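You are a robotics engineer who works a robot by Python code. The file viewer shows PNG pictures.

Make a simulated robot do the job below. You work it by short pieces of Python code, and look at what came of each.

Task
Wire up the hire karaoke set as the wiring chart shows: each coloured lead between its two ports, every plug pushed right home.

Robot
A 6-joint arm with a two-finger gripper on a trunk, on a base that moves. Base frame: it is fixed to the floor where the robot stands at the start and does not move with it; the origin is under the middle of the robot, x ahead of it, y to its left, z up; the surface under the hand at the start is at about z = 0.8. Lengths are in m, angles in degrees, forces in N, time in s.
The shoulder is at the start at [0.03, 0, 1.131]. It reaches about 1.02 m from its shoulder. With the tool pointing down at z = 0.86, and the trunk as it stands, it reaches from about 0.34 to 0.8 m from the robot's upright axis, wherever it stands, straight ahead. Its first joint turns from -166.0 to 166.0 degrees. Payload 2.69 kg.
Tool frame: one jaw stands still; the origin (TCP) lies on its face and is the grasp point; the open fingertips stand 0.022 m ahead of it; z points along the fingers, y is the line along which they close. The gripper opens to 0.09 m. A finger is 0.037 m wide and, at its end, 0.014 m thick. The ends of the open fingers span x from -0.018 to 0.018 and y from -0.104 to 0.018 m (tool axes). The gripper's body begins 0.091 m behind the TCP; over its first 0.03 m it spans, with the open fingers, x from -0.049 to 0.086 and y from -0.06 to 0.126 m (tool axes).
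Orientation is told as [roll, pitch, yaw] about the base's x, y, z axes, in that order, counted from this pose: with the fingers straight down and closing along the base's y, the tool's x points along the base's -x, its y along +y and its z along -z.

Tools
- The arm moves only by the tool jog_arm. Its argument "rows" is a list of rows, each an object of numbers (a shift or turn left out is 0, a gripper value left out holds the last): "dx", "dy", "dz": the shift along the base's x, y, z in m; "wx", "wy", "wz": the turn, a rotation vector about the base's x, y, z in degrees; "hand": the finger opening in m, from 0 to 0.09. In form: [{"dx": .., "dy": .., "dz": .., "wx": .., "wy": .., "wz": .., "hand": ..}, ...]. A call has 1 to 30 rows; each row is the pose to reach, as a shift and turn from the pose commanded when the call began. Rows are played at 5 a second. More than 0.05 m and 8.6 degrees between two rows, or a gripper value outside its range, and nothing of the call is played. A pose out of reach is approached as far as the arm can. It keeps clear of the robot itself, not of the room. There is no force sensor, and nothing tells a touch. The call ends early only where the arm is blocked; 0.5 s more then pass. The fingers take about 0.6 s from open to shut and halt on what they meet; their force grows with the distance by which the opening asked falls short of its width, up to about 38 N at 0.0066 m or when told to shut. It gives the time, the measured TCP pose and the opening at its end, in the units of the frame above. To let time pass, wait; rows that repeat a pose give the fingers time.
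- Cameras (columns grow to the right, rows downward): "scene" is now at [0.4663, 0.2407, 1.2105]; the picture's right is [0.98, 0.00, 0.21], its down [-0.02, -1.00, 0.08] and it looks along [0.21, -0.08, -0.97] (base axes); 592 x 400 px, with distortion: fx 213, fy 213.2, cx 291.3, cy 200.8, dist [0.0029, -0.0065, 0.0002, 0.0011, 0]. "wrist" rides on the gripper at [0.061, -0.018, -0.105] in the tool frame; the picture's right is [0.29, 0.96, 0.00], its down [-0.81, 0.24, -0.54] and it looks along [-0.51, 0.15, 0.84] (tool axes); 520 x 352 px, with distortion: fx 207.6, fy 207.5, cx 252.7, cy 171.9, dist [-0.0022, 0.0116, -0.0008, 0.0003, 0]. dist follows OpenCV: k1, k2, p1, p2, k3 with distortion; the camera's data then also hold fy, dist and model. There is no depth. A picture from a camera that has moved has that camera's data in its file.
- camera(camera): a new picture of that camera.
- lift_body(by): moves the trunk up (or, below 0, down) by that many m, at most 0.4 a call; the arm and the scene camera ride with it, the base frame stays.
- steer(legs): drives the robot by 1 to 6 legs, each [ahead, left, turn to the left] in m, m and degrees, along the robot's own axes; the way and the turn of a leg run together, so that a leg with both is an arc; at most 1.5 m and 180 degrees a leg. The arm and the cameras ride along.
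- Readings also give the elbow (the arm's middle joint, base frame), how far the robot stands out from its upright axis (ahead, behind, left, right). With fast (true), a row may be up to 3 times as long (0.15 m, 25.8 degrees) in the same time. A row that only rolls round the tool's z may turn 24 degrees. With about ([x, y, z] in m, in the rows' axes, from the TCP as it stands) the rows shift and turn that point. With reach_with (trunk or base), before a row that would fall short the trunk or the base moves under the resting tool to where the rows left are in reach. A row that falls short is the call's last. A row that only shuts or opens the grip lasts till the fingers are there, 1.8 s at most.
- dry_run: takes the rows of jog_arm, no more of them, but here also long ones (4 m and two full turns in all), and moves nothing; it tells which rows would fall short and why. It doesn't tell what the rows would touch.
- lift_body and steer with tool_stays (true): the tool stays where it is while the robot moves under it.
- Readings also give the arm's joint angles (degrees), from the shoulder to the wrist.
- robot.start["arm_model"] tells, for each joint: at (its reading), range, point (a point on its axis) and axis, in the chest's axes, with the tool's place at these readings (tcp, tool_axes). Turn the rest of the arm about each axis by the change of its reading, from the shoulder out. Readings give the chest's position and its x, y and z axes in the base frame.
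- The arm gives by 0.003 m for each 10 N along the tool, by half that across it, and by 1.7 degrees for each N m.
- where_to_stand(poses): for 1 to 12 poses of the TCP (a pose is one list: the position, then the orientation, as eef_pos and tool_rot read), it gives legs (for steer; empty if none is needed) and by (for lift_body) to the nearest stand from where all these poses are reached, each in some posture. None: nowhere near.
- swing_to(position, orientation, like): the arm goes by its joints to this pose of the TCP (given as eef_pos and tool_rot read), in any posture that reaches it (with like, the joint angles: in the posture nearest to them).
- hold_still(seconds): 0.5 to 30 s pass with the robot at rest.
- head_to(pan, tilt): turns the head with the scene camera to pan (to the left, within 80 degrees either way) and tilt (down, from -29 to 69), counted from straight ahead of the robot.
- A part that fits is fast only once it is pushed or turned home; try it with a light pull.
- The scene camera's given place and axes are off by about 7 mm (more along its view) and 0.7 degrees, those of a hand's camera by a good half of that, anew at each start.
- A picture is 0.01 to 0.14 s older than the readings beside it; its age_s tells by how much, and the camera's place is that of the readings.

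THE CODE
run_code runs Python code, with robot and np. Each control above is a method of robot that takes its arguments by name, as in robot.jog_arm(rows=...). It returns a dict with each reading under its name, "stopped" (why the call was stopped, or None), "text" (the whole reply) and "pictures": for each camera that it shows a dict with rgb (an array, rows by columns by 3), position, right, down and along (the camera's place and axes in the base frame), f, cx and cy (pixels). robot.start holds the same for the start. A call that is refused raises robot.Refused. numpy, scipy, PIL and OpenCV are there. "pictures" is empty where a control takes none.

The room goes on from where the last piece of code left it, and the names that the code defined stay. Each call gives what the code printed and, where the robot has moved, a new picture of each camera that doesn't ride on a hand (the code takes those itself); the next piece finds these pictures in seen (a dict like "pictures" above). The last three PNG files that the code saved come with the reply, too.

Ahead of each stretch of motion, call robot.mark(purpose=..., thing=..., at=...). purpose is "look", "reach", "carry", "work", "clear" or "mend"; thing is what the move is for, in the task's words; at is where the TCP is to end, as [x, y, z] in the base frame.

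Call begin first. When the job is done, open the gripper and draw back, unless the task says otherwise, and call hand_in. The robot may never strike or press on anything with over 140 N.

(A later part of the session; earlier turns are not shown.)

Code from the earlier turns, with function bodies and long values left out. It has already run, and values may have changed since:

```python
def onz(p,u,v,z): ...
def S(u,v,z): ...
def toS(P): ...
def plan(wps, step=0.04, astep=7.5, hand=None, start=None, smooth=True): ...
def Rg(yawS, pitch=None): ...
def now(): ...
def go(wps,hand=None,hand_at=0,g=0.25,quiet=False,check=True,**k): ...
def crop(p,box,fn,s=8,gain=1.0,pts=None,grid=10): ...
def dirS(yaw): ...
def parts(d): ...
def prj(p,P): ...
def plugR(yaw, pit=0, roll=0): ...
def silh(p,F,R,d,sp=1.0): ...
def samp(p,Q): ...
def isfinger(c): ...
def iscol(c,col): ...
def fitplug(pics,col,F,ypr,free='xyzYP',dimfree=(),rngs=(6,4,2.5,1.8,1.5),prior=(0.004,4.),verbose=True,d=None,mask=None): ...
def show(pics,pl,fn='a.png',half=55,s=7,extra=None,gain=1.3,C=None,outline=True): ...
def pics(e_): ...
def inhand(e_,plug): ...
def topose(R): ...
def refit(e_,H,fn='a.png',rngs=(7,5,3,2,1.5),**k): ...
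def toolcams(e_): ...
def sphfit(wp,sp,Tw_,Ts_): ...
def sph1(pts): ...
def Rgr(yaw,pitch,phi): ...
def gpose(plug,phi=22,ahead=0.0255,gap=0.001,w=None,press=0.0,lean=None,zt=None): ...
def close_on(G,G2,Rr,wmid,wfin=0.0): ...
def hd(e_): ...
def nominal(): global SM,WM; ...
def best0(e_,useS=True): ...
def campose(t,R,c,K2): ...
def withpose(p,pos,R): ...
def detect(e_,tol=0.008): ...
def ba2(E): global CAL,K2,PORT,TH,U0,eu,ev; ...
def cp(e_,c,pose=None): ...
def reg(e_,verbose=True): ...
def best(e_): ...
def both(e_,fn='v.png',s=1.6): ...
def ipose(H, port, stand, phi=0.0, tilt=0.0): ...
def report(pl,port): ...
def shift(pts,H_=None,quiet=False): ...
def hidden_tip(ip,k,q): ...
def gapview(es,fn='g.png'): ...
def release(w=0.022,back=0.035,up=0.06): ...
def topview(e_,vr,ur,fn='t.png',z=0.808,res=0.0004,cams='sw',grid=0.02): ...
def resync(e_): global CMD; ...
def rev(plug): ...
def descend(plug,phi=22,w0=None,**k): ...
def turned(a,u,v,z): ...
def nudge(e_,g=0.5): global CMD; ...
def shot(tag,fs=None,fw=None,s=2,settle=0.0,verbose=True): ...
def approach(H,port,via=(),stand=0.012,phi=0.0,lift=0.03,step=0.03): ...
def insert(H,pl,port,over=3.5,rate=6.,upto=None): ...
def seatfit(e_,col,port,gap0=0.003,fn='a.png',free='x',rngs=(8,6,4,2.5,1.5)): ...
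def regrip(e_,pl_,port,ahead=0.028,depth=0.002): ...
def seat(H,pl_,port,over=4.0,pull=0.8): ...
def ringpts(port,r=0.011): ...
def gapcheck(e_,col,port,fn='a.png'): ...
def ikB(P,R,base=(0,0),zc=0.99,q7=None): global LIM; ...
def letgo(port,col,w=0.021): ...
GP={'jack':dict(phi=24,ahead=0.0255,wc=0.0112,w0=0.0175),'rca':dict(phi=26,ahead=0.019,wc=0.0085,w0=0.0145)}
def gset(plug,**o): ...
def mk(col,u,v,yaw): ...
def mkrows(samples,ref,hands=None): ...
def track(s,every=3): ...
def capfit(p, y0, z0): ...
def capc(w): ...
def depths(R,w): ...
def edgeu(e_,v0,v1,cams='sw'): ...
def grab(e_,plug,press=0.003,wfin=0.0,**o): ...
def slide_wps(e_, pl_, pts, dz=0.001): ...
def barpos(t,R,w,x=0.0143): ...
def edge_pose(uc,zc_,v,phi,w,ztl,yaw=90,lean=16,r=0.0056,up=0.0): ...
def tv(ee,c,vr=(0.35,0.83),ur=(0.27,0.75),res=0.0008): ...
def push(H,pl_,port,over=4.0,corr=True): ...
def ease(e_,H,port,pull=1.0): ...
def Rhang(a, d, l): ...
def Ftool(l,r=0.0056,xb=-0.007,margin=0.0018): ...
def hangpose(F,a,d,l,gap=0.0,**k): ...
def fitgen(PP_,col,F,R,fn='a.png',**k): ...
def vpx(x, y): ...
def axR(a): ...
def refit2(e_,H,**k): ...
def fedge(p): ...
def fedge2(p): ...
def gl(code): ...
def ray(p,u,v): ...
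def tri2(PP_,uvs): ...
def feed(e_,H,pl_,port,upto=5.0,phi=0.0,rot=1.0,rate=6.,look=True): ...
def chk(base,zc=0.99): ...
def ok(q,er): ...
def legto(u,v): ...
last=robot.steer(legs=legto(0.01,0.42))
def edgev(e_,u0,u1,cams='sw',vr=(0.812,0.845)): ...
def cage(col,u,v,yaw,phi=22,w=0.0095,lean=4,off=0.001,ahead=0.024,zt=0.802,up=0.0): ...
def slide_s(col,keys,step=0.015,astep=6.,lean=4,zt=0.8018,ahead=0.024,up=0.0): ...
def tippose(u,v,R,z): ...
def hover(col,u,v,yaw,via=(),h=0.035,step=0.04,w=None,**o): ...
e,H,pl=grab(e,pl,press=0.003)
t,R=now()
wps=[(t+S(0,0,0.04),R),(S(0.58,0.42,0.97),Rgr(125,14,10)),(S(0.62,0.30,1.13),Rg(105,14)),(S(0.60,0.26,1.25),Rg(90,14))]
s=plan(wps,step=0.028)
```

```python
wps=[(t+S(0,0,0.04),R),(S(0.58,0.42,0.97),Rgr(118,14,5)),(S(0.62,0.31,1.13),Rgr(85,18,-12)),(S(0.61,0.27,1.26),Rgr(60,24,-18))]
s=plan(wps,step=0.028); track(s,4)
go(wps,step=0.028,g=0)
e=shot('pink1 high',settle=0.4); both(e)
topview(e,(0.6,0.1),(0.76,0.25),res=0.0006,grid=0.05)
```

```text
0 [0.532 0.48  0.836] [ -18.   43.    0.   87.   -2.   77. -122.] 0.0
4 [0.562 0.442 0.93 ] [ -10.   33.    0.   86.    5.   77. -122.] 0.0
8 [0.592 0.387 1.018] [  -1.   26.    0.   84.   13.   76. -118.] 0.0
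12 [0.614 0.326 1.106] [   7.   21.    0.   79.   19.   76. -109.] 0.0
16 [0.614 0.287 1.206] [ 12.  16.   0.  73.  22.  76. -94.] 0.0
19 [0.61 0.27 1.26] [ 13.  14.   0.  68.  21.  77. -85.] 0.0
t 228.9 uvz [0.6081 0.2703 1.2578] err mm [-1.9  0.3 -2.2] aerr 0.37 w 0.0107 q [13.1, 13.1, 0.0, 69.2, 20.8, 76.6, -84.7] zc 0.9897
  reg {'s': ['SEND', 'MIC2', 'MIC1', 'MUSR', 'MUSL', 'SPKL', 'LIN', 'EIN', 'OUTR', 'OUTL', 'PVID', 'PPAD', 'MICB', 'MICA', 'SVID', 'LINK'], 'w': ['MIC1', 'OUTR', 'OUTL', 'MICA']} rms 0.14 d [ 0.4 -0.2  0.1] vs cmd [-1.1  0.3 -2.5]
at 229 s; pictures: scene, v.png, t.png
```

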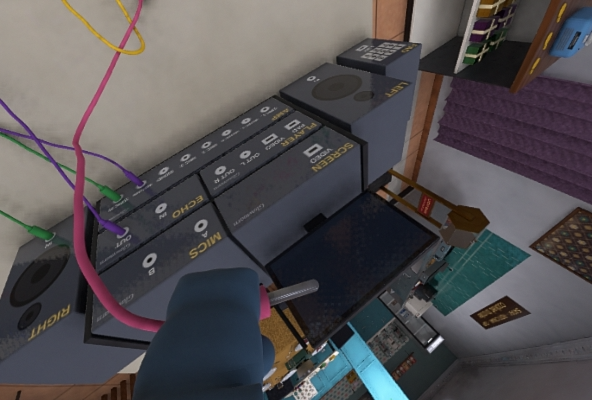

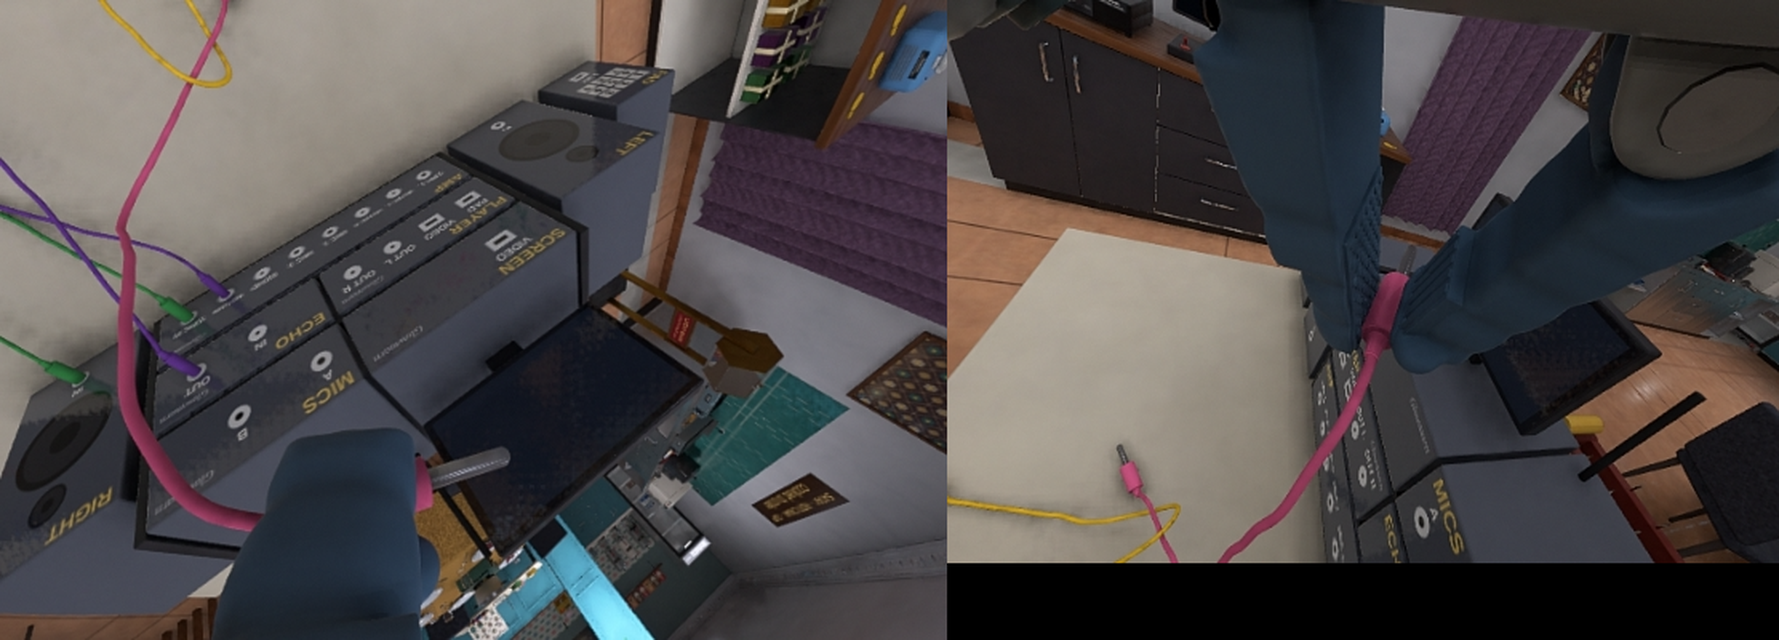

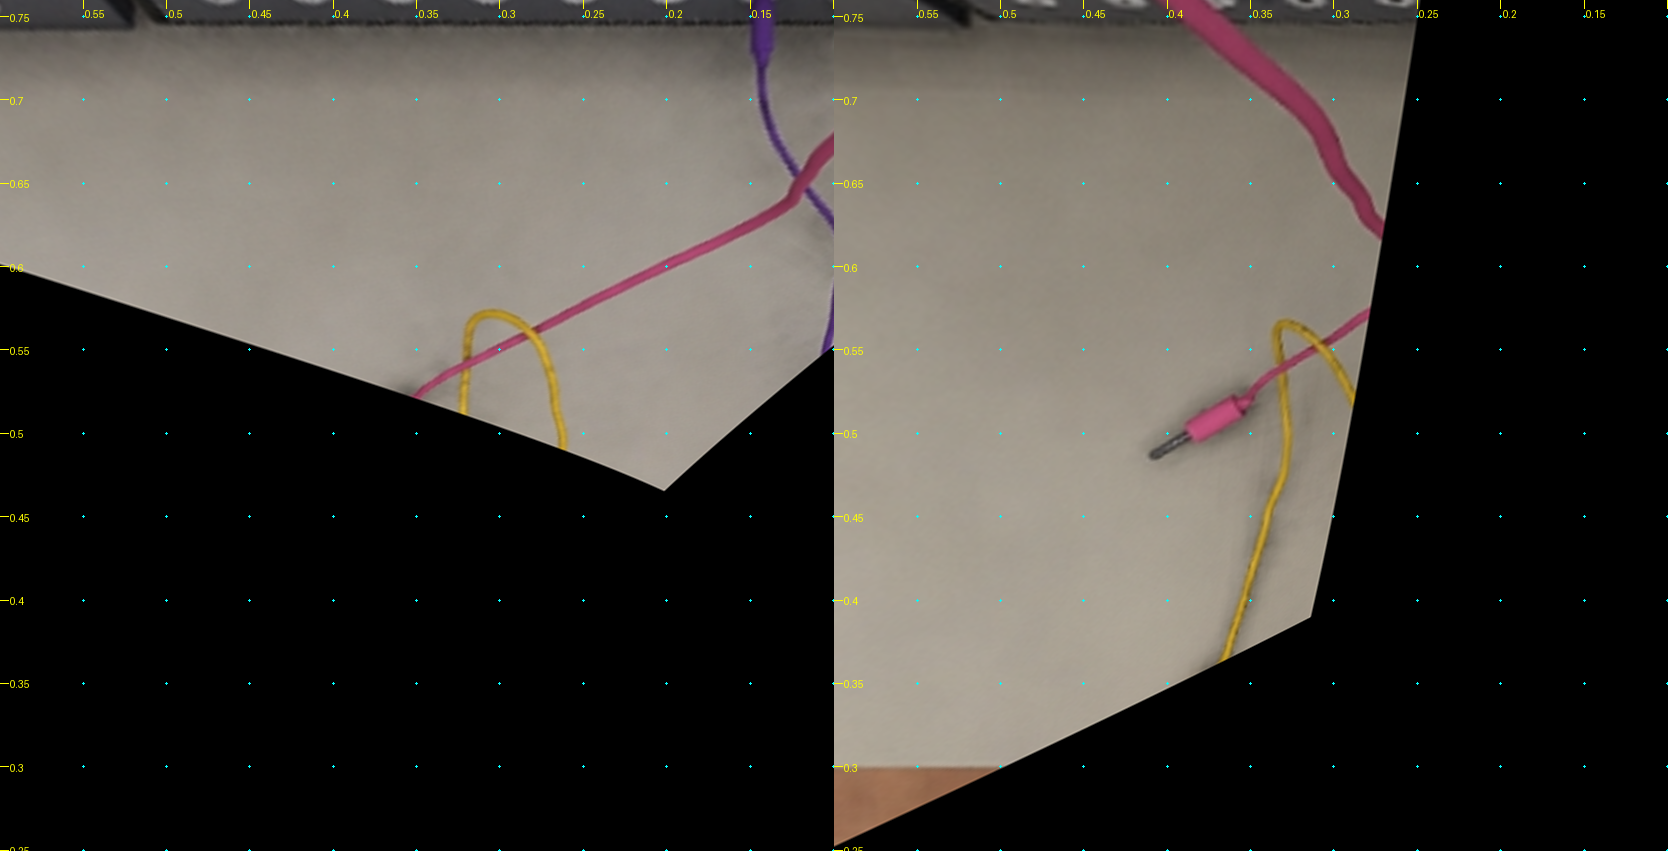

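```python
wps=[(S(0.60,0.30,1.33),Rgr(50,26,-16)),(S(0.585,0.33,1.41),Rgr(40,26,-10))]
s=plan(wps,step=0.02); track(s,4)
go(wps,step=0.02,g=0)
e=shot('pink1 high2',settle=0.8); both(e)
topview(e,(0.6,0.1),(0.76,0.25),res=0.0006,grid=0.05)
```

```text
0 [0.609 0.274 1.269] [ 12.  14.   0.  67.  21.  78. -82.] 0.0
4 [0.598 0.303 1.339] [  9.  14.   0.  55.  17.  86. -65.] 0.0
8 [0.586 0.328 1.404] [  6.  23.   0.  29.  15. 104. -49.] 0.0
9 [0.585 0.33  1.41 ] [  5.  25.   0.  23.  15. 107. -47.] 0.0
t 231.5 uvz [0.5828 0.3314 1.411 ] err mm [-2.2  1.4  1. ] aerr 0.34 w 0.0107 q [5.6, 22.5, 0.0, 27.3, 15.1, 105.5, -47.6] zc 0.9897
  reg {'s': ['SEND', 'MIC1', 'MUSR', 'MUSL', 'EIN', 'OUTR', 'OUTL', 'PVID', 'PPAD', 'MICB', 'MICA', 'SVID'], 'w': ['MUSR', 'OUTR']} rms 0.14 d [ 0.5  0.  -0.3] vs cmd [-1.7  1.2  0.3]
at 232 s; pictures: scene, v.png, t.png
```

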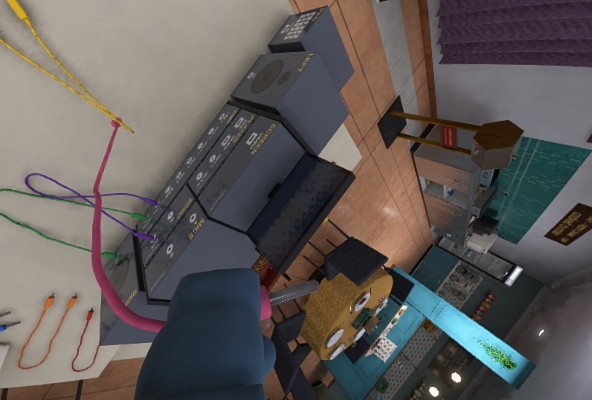

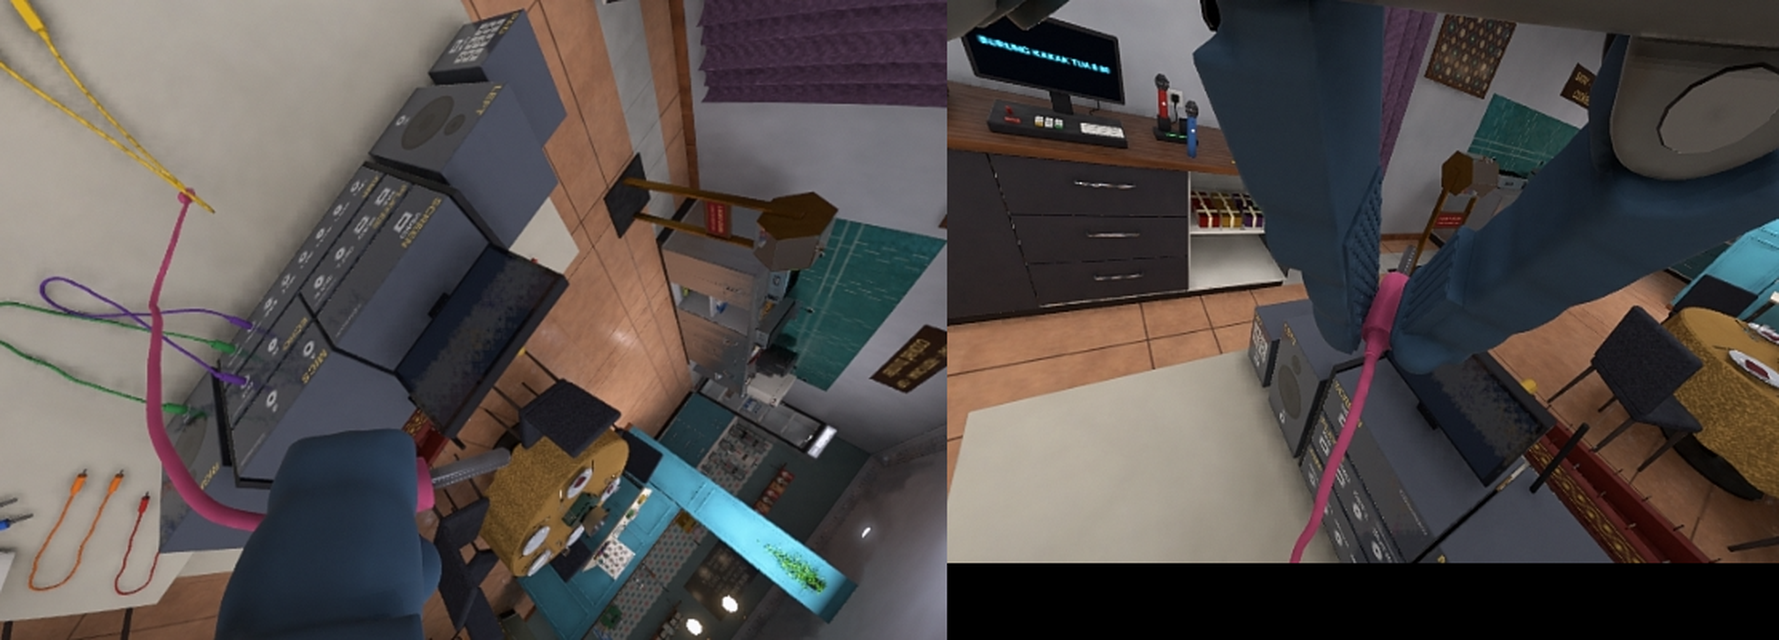

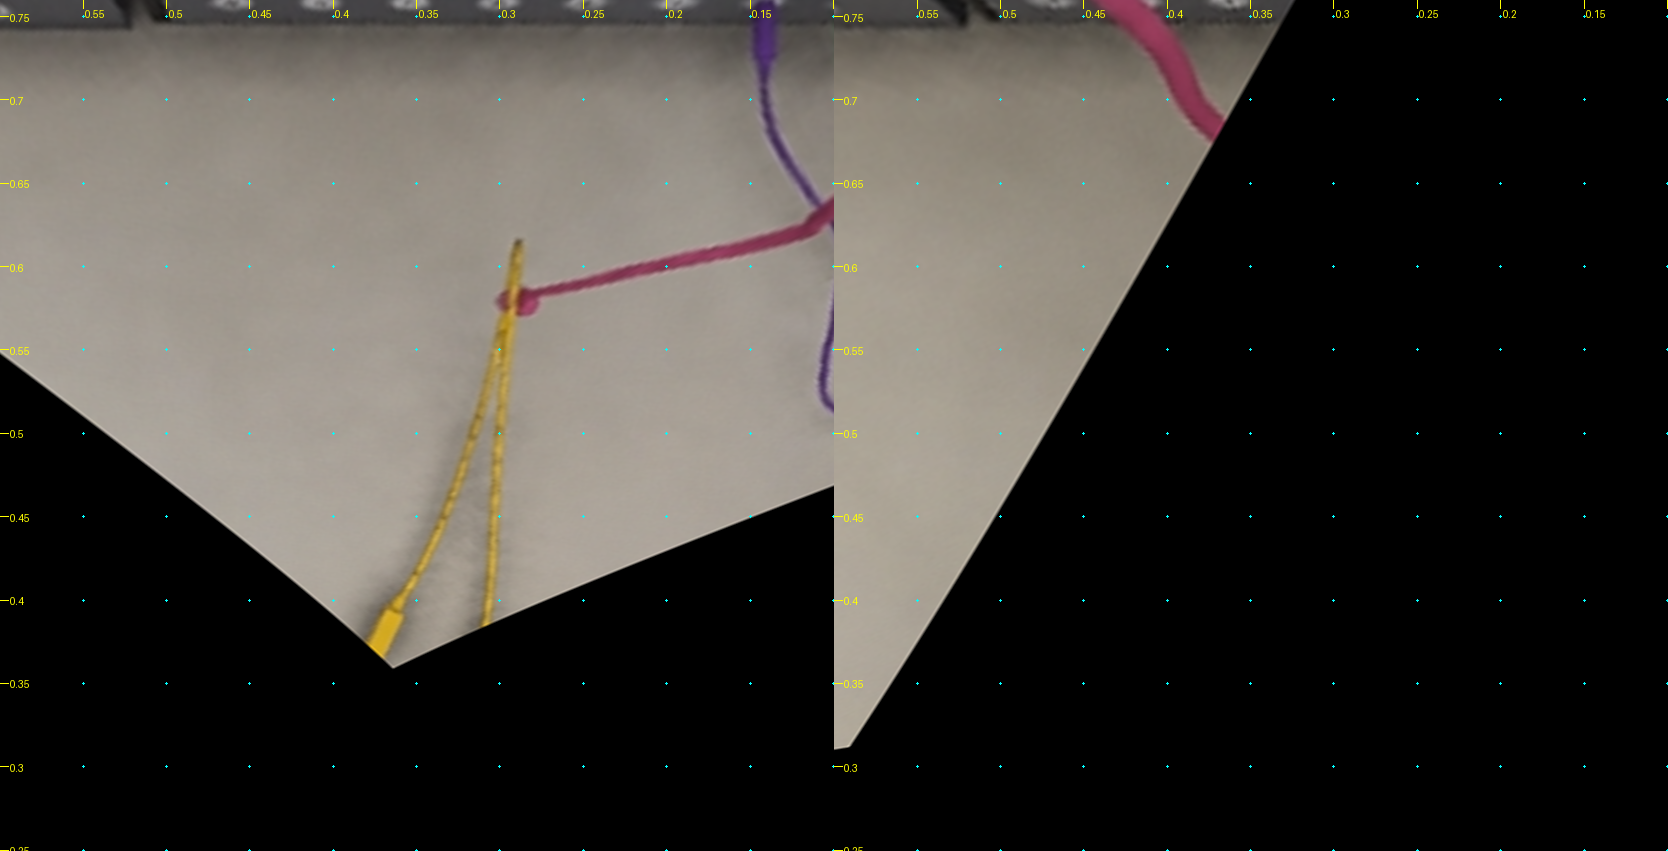

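```python
crop(e['s'],(75,85,155,165),'a.png',12,1.3)
p=cp(e,'s'); print(toS(p['position']))
for z_ in (0.85,0.9,0.95): print(z_,toS(onz(p,116,123,z_)),toS(onz(p,133,132,z_)))
```

```text
[0.5183 0.3906 1.4607]
0.85 [0.5757 0.2937 0.85  ] [0.6088 0.2956 0.85  ]
0.9 [0.571  0.3017 0.9   ] [0.6014 0.3034 0.9   ]
0.95 [0.5663 0.3096 0.95  ] [0.594  0.3112 0.95  ]
at 232 s; pictures: a.png
```

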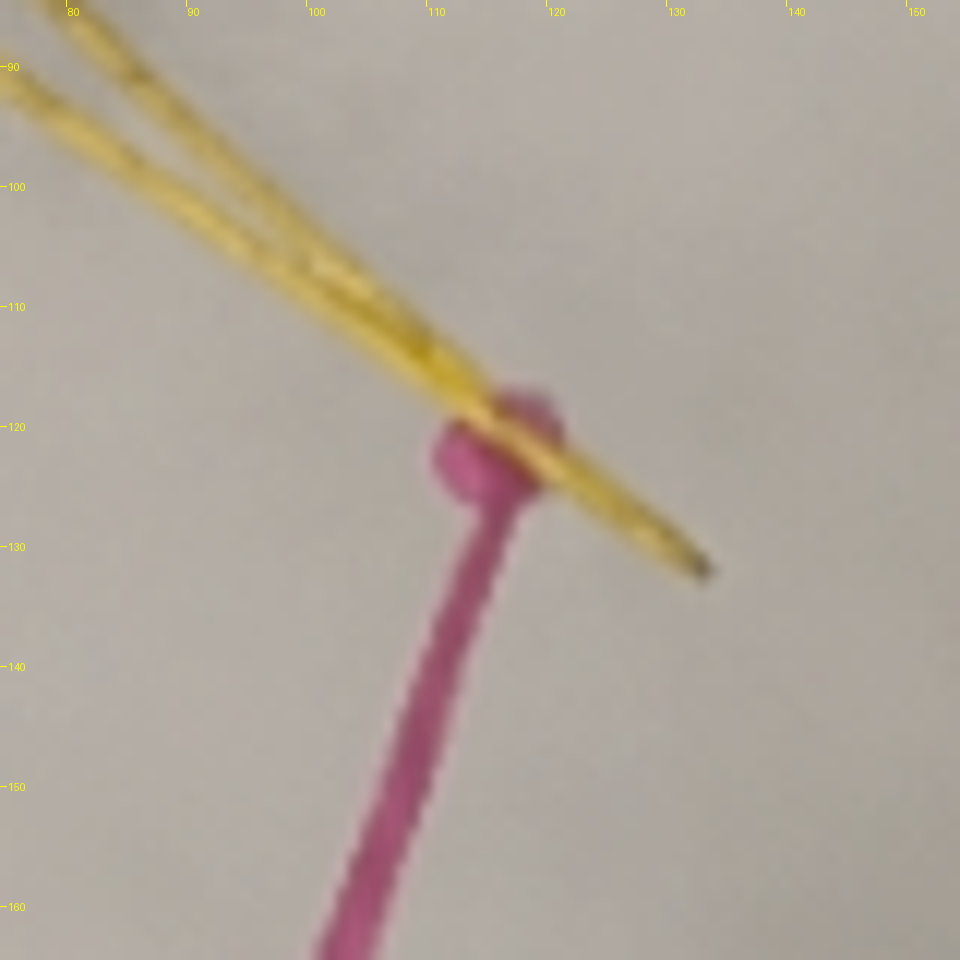

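```python
t,R=now()
robot.mark(purpose='mend',thing='pink lead (free it from the yellow loop)',at=(t+S(0,0.10,-0.12)).tolist())
go([(t+S(-0.005,0.01,-0.07),R),(t+S(-0.01,0.06,-0.10),R),(t+S(-0.01,0.11,-0.118),R)],step=0.016,g=0)
e=shot('pink1 tilt',settle=0.8); both(e)
topview(e,(0.6,0.1),(0.76,0.25),res=0.0006,grid=0.05)
```

```text
t 236.0 uvz [0.5743 0.4403 1.2901] err mm [-0.7  0.3 -1.9] aerr 0.34 w 0.0107 q [-8.3, 5.2, 0.0, 73.6, 8.8, 75.0, -41.1] zc 0.9902
  reg {'s': ['SEND', 'MIC2', 'MIC1', 'MUSR', 'MUSL', 'SPKL', 'LIN', 'EIN', 'OUTR', 'OUTL', 'PVID', 'PPAD', 'SVID'], 'w': ['MUSL', 'SPKL', 'PVID']} rms 0.12 d [ 0.4 -0.6  0.2] vs cmd [-0.6  0.5 -1.2]
at 236 s; pictures: scene, v.png, t.png
```

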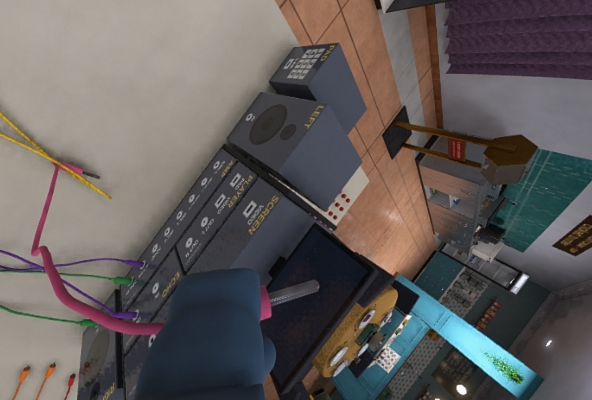

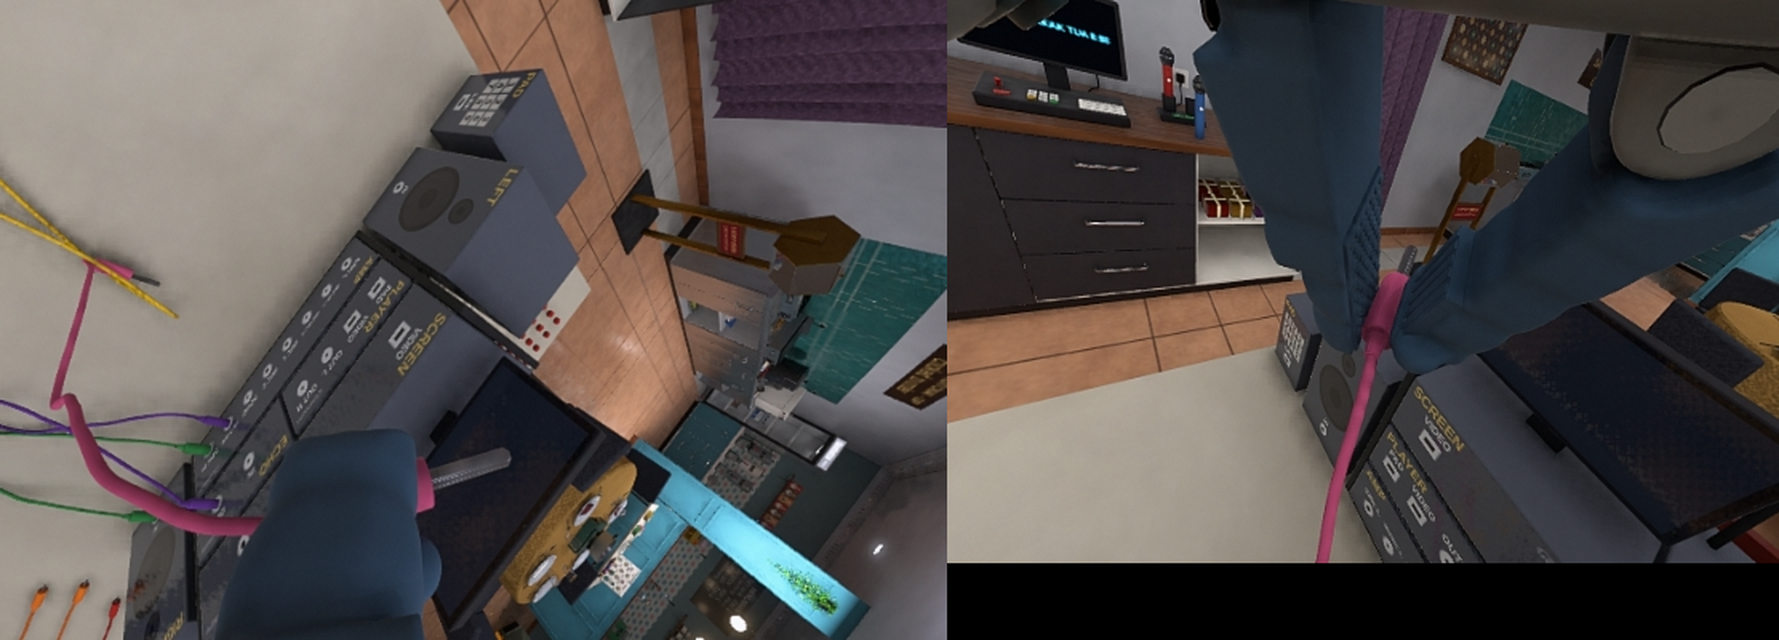

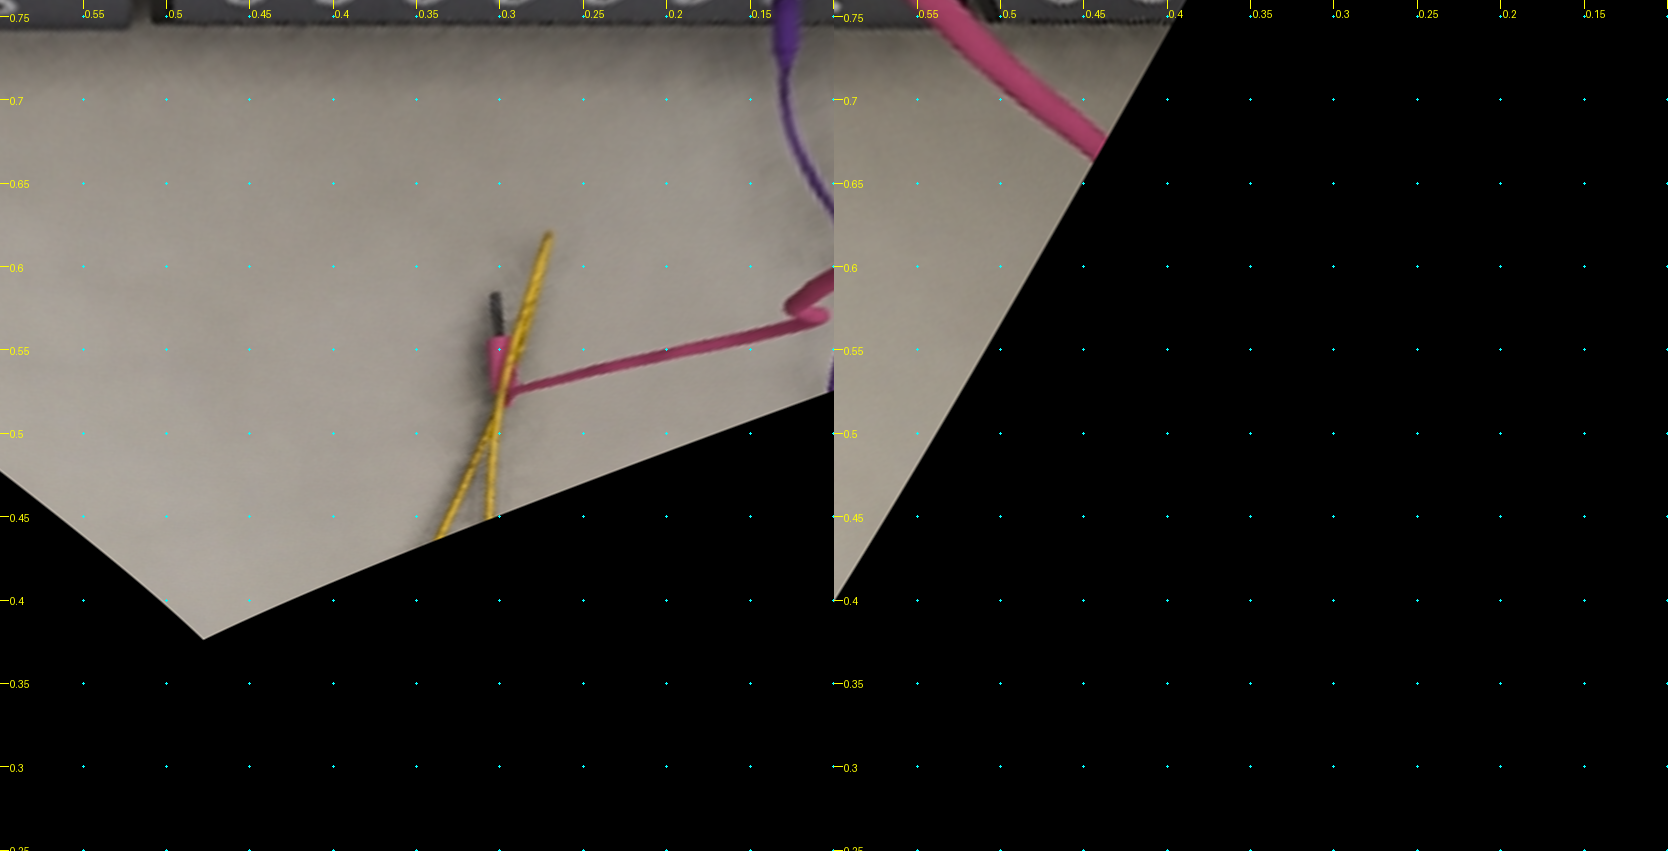

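```python
t,R=now()
go([(S(0.575,0.31,1.295),R),(S(0.56,0.27,1.35),R),(S(0.53,0.255,1.42),Rgr(25,20,-4))],step=0.022,g=0)
e=shot('pink1 high3',settle=0.8); both(e)
topview(e,(0.6,0.1),(0.76,0.25),res=0.0006,grid=0.05,cams='s')
```

```text
Traceback (most recent call last):
  File "code139", line 2, in <module>
    go([(S(0.575,0.31,1.295),R),(S(0.56,0.27,1.35),R),(S(0.53,0.255,1.42),Rgr(25,20,-4))],step=0.022,g=0)
    ~~^^^^^^^^^^^^^^^^^^^^^^^^^^^^^^^^^^^^^^^^^^^^^^^^^^^^^^^^^^^^^^^^^^^^^^^^^^^^^^^^^^^^^^^^^^^^^^^^^^^
  File "code21", line 25, in go
    if 'would fall short' in tx: raise RuntimeError(tx)
                                 ^^^^^^^^^^^^^^^^^^^^^^
RuntimeError: would fall short: row 14, 15 (row 14: joint 5 at its end (1 is at the shoulder); short by 0.004 m and 1.0 degrees; the last pose is in reach with the trunk moved by 0.1 m; with reach_with the robot looks for a place from which the rows are in reach)
at 236 s; pictures: scene
```

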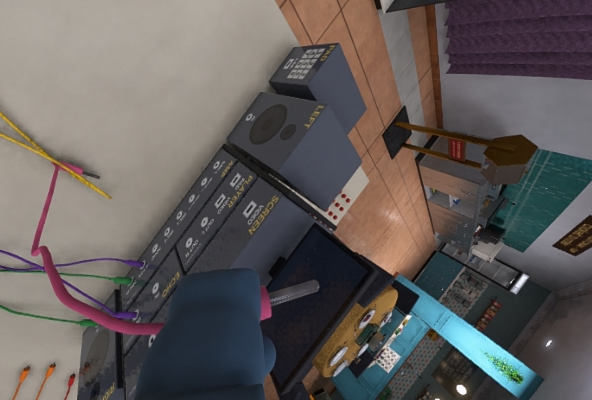

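```python
go([(S(0.575,0.31,1.295),R),(S(0.555,0.27,1.35),R),(S(0.50,0.25,1.395),Rgr(25,24,-4))],step=0.022,g=0)
e=shot('pink1 high3',settle=0.8); both(e)
topview(e,(0.6,0.1),(0.76,0.25),res=0.0006,grid=0.05,cams='s')
```

```text
t 239.9 uvz [0.4998 0.2504 1.3964] err mm [-0.2  0.4  1.4] aerr 0.16 w 0.0107 q [17.3, 9.8, 0.0, 48.4, 15.7, 102.3, -44.0] zc 0.9911
  reg {'s': ['SEND', 'MUSR', 'LIN', 'EIN', 'OUTR', 'OUTL', 'PPAD', 'MICB', 'MICA', 'SVID'], 'w': ['SEND', 'MIC2', 'MIC1', 'SPKL', 'EIN', 'PVID', 'PPAD', 'MICB', 'MICA']} rms 0.13 d [0.1 0.  0.1] vs cmd [0.  1.1 1.5]
at 241 s; pictures: scene, v.png, t.png
```

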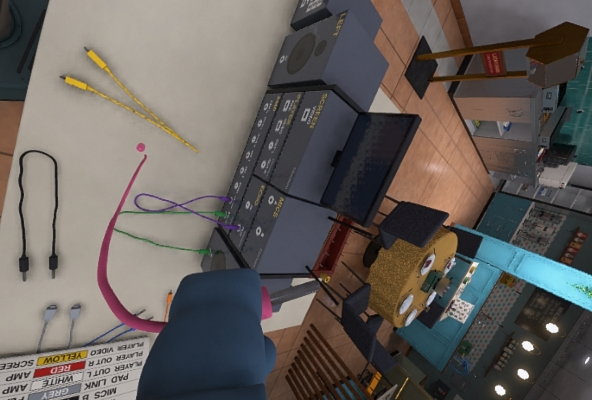

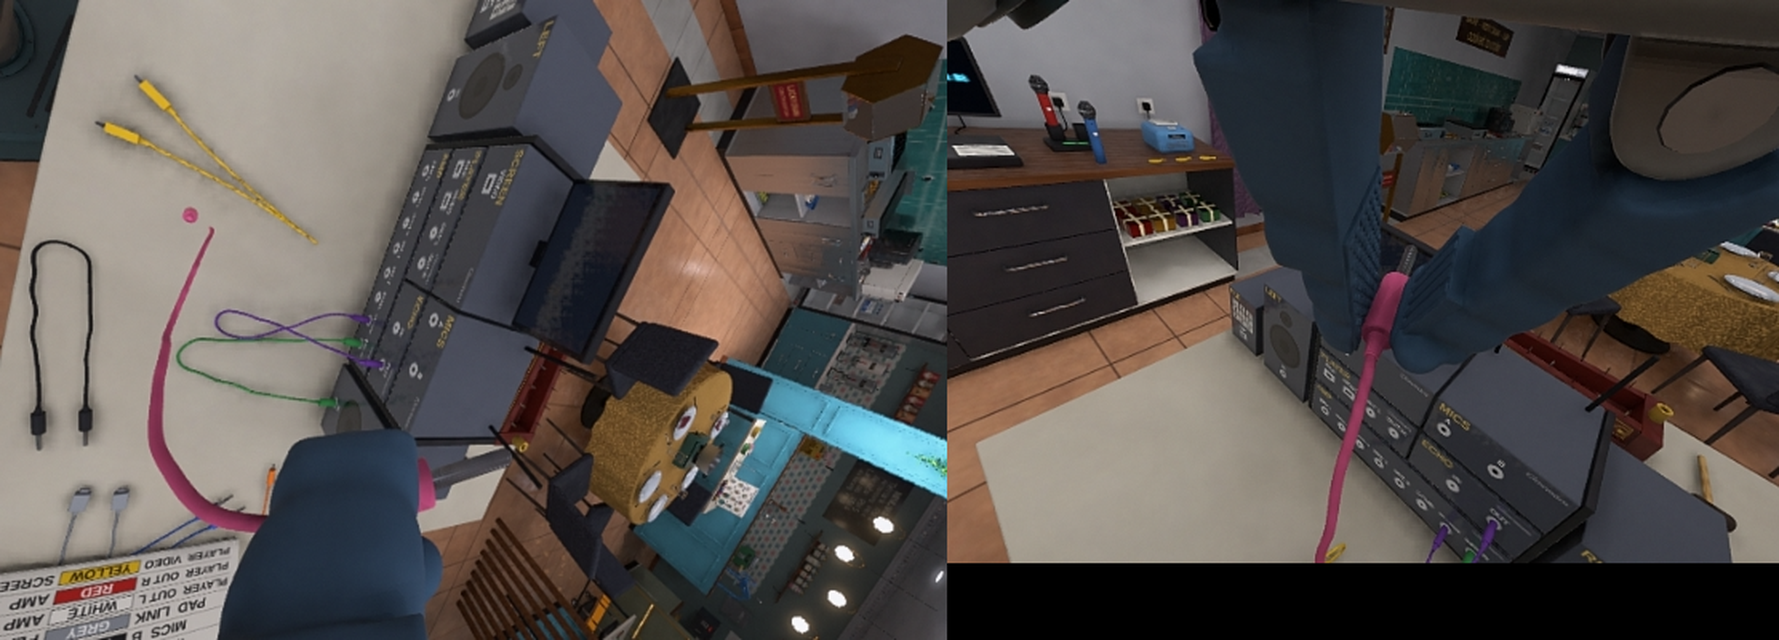

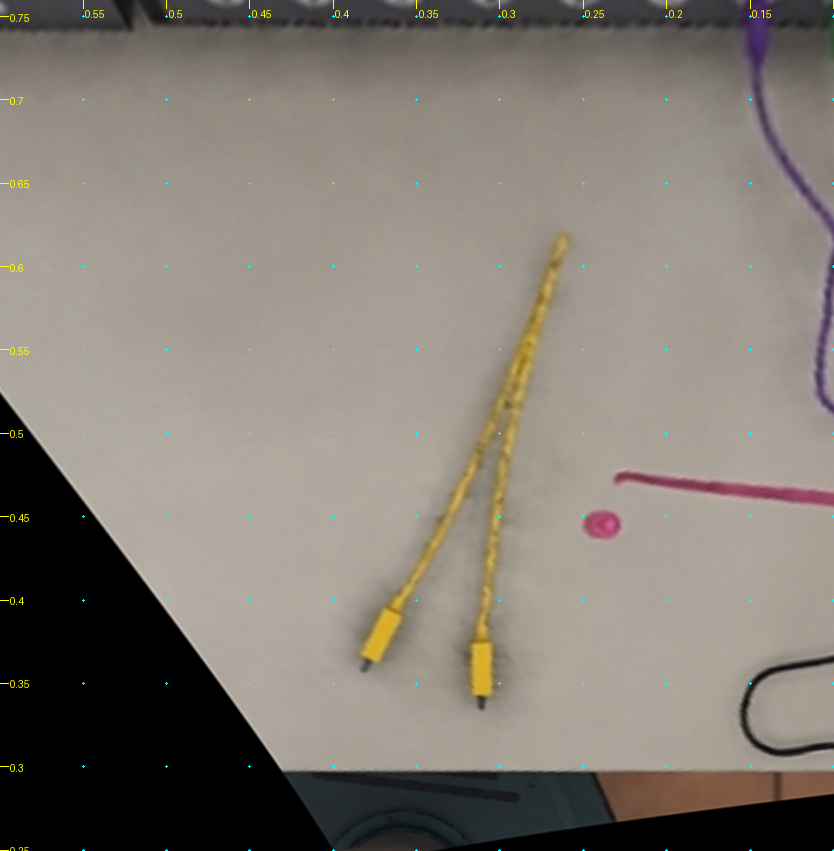

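```python
H,_=refit2(e,H,rngs=(3,2,1.5),fn=None)
Rp=ipose(H,'MIC1',0.012)[1]
via=[(S(0.40,0.245,1.385),Rgr(12,20,0)),(S(0.325,0.24,1.34),Rp),(S(0.32,0.24,1.24),Rp),(S(0.37,0.24,1.14),Rp),(S(0.52,0.255,1.00),Rp),(S(0.63,0.29,0.90),Rp)]
s=plan([(a,b) for a,b in via],step=0.025); track(s,4)
e,H,pl=approach(H,'MIC1',via=via,lift=0,step=0.025)
```

```text
pink F [0.5275 0.2555 1.3866] axis [0.892 0.415 0.176]
  in tool F [-20.2  -7.   20.3] lean 13.7 side -0.8
0 [0.486 0.249 1.394] [ 18.   8.   0.  52.  15. 101. -43.] 0.0
4 [0.39  0.244 1.378] [ 23.  -5.   0.  68.  12. 102. -36.] 0.0
8 [0.324 0.24  1.317] [ 26. -15.   0.  87.   7.  96. -32.] 0.0
12 [0.33 0.24 1.22] [ 25. -18.   0. 105.   7.  82. -33.] 0.0
16 [0.378 0.241 1.134] [ 21. -13.   0. 113.   7.  67. -30.] 0.0
20 [0.449 0.248 1.066] [ 15.  -2.   0. 114.   6.  56. -25.] 0.0
24 [0.521 0.256 0.999] [ 10.  10.   0. 110.   6.  47. -21.] 0.0
28 [0.593 0.278 0.934] [  6.  22.   0. 104.   5.  41. -17.] 0.0
31 [0.63 0.29 0.9 ] [  4.  29.   0.  99.   4.  39. -14.] 0.0
t 249.7 uvz [0.6783 0.3148 0.8629] err mm [ 0.7  1.6 -0.2] aerr 0.44 w 0.0101 q [0.6, 36.2, 0.0, 91.6, 2.6, 38.7, -10.0] zc 0.9913
  reg {'s': ['MIC2', 'MIC1', 'MUSR', 'MUSL'], 'w': ['MIC1', 'SPKL', 'LIN']} rms 0.14 d [ 0.2 -0.8 -0.2] vs cmd [0.3 1.  0.1]
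pink F [0.7023 0.3073 0.8479] ypr [-0.7 -0.1  0. ] tip [0.7323 0.3069 0.8479] {} n [(30, 87), (54, 37)] med 0.16
  in tool F [-20.1  -7.2  20.5] lean 13.6 side -1.5
  tip-port [-11.8   0.3  -0.2]  face-port [-41.8   0.7  -0.2] ypr [-0.7 -0.1  0. ]
at 250 s; pictures: scene, v.png, a.png
```

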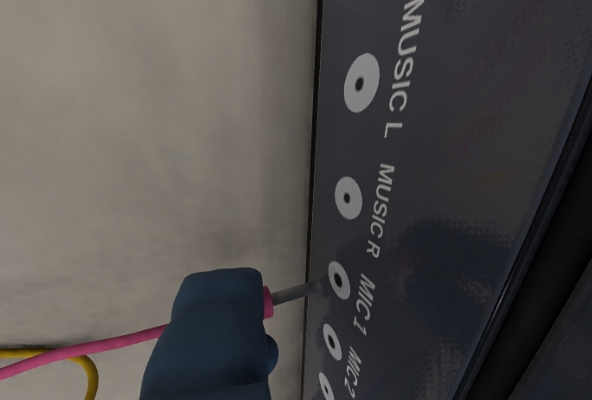

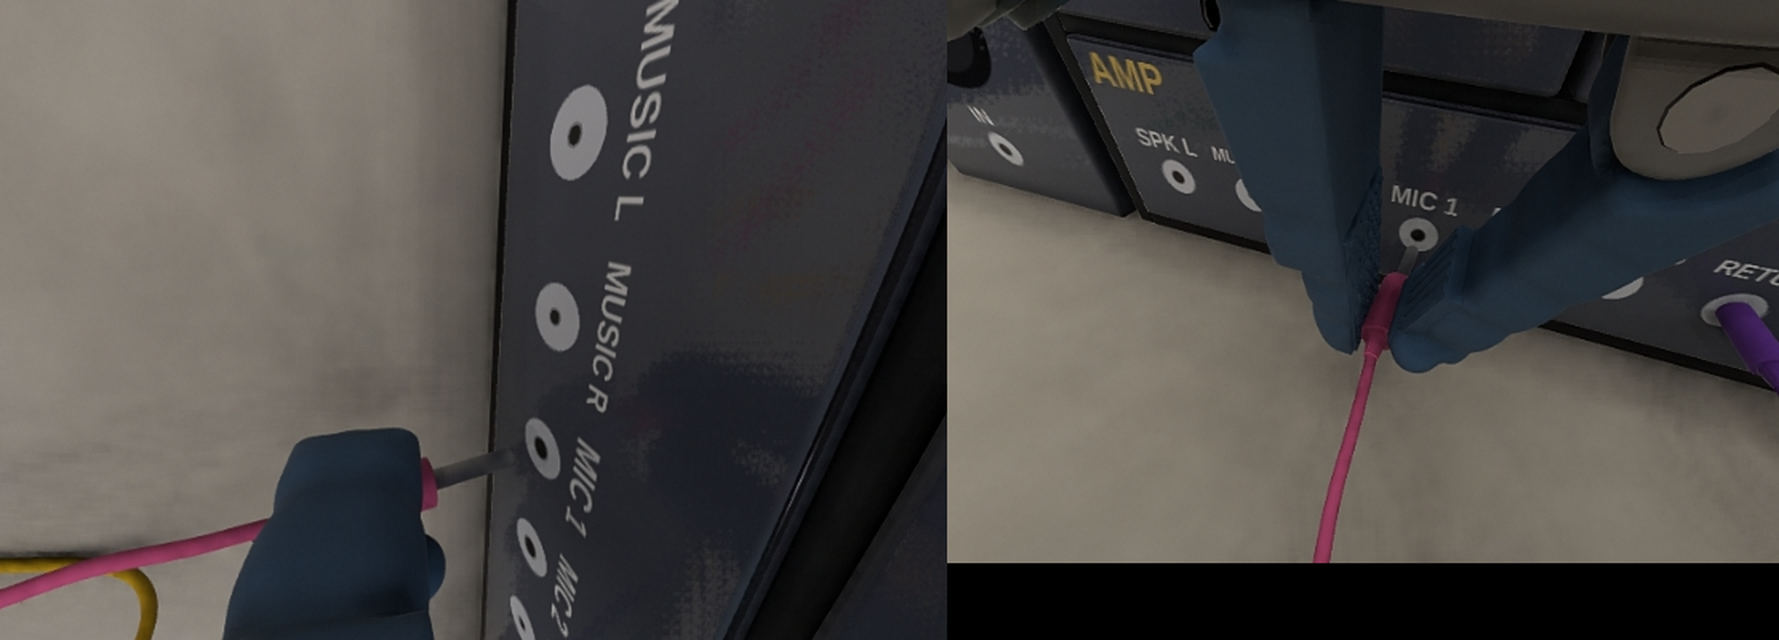

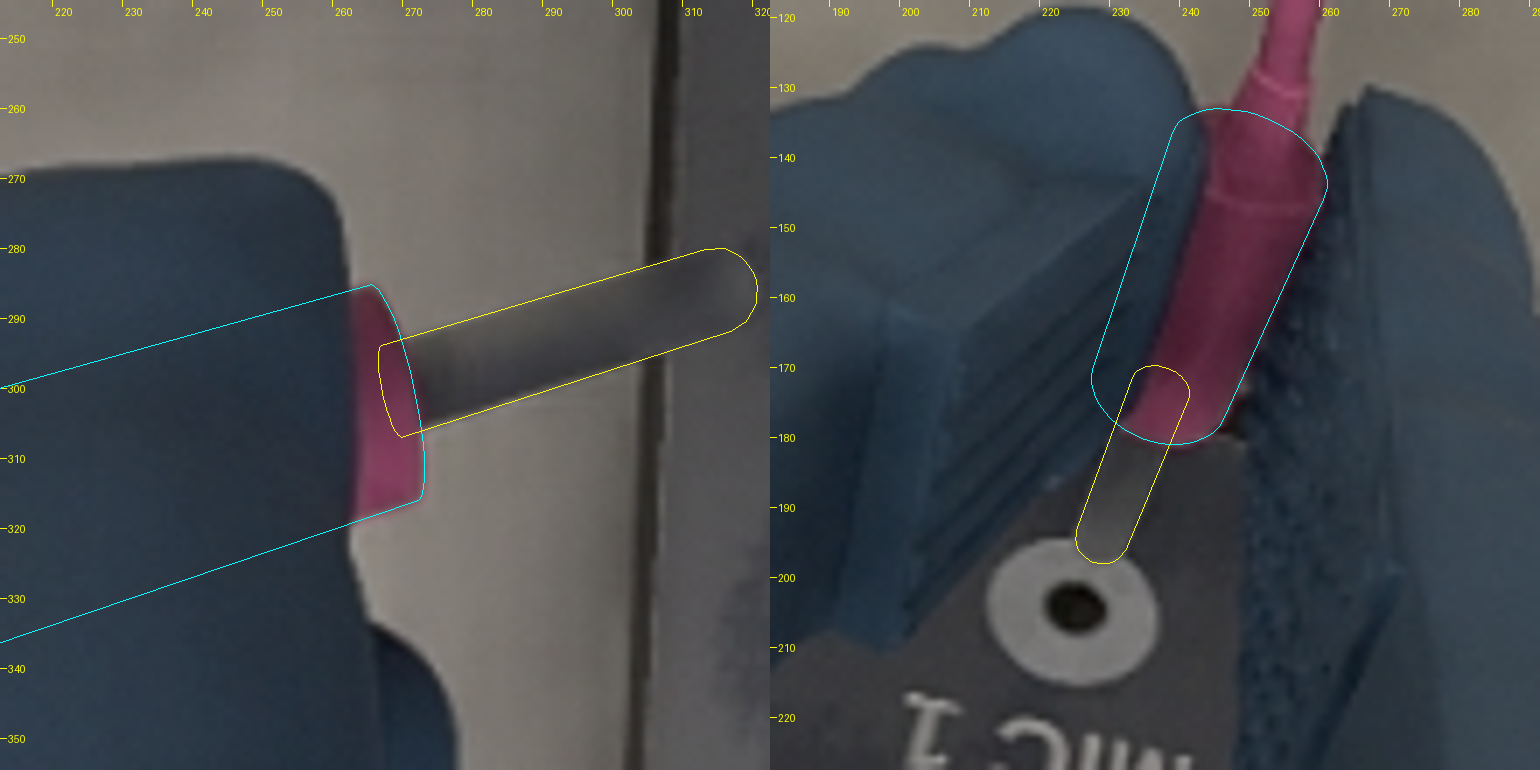

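```python
e,H,pl=feed(e,H,pl,'MIC1',upto=25)
print(last['width'])
```

```text
t 252.6 uvz [0.71   0.3136 0.8617] err mm [-4.3  1.4 -1.5] aerr 0.94 w 0.0101 q [0.3, 40.6, 0.0, 83.5, 2.4, 42.9, -9.9] zc 0.9905
  reg {'s': ['MIC2', 'MUSR', 'MUSL'], 'w': ['SEND', 'MUSL', 'SPKL']} rms 0.14 d [-0.2 -0.   0.3] vs cmd [-4.7  1.4  0.2]
pink F [0.734  0.3071 0.8485] ypr [0.  0.9 0. ] tip [0.764  0.3071 0.849 ] {} n [(31, 0), (53, 0)] med 0.17
  in tool F [-20.3  -7.1  20. ] lean 12.1 side -1.3
  tip-port [19.8  0.5  0.8]  face-port [-10.2   0.5   0.4] ypr [0.  0.9 0. ]
0.0101
at 253 s; pictures: scene, a.png
```

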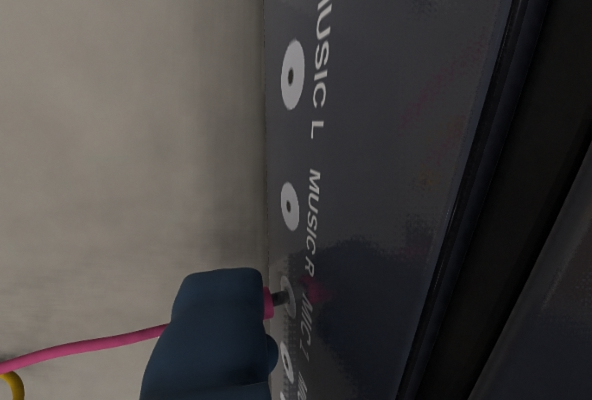

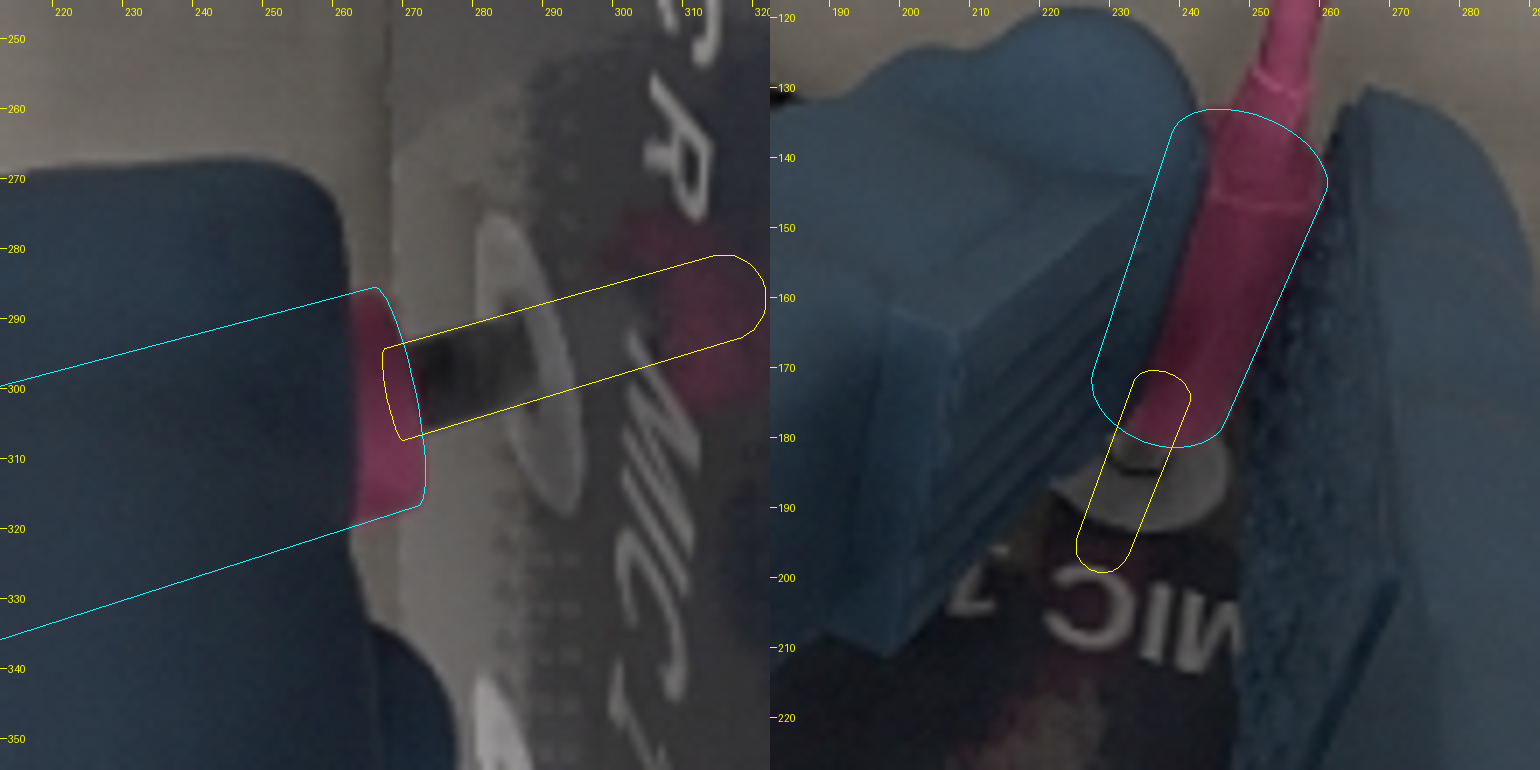

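```python
e,H,pl=push(H,pl,'MIC1',over=2.0); print(last['width'])
```

```text
t 254.1 uvz [0.7198 0.3122 0.8631] err mm [-6.7  0.2  0.1] aerr 0.87 w 0.0101 q [0.3, 42.1, 0.0, 80.7, 2.5, 44.4, -10.1] zc 0.9908
  reg {'s': ['MUSR', 'MUSL'], 'w': ['SEND', 'MUSL', 'SPKL']} rms 0.09 d [-0.7  0.  -0.1] vs cmd [-6.9  1.4  0.3]
pink F [0.7437 0.3071 0.8487] ypr [0.8 1.  0. ] tip [0.7737 0.3075 0.8492] {} n [(18, 0), (53, 0)] med 0.14
  in tool F [-20.1  -6.8  19.6] lean 11.9 side -0.6
  tip-port [29.6  0.9  1.1]  face-port [-0.4  0.5  0.6] ypr [0.8 1.  0. ]
0.0101
at 254 s; pictures: scene, a.png
```

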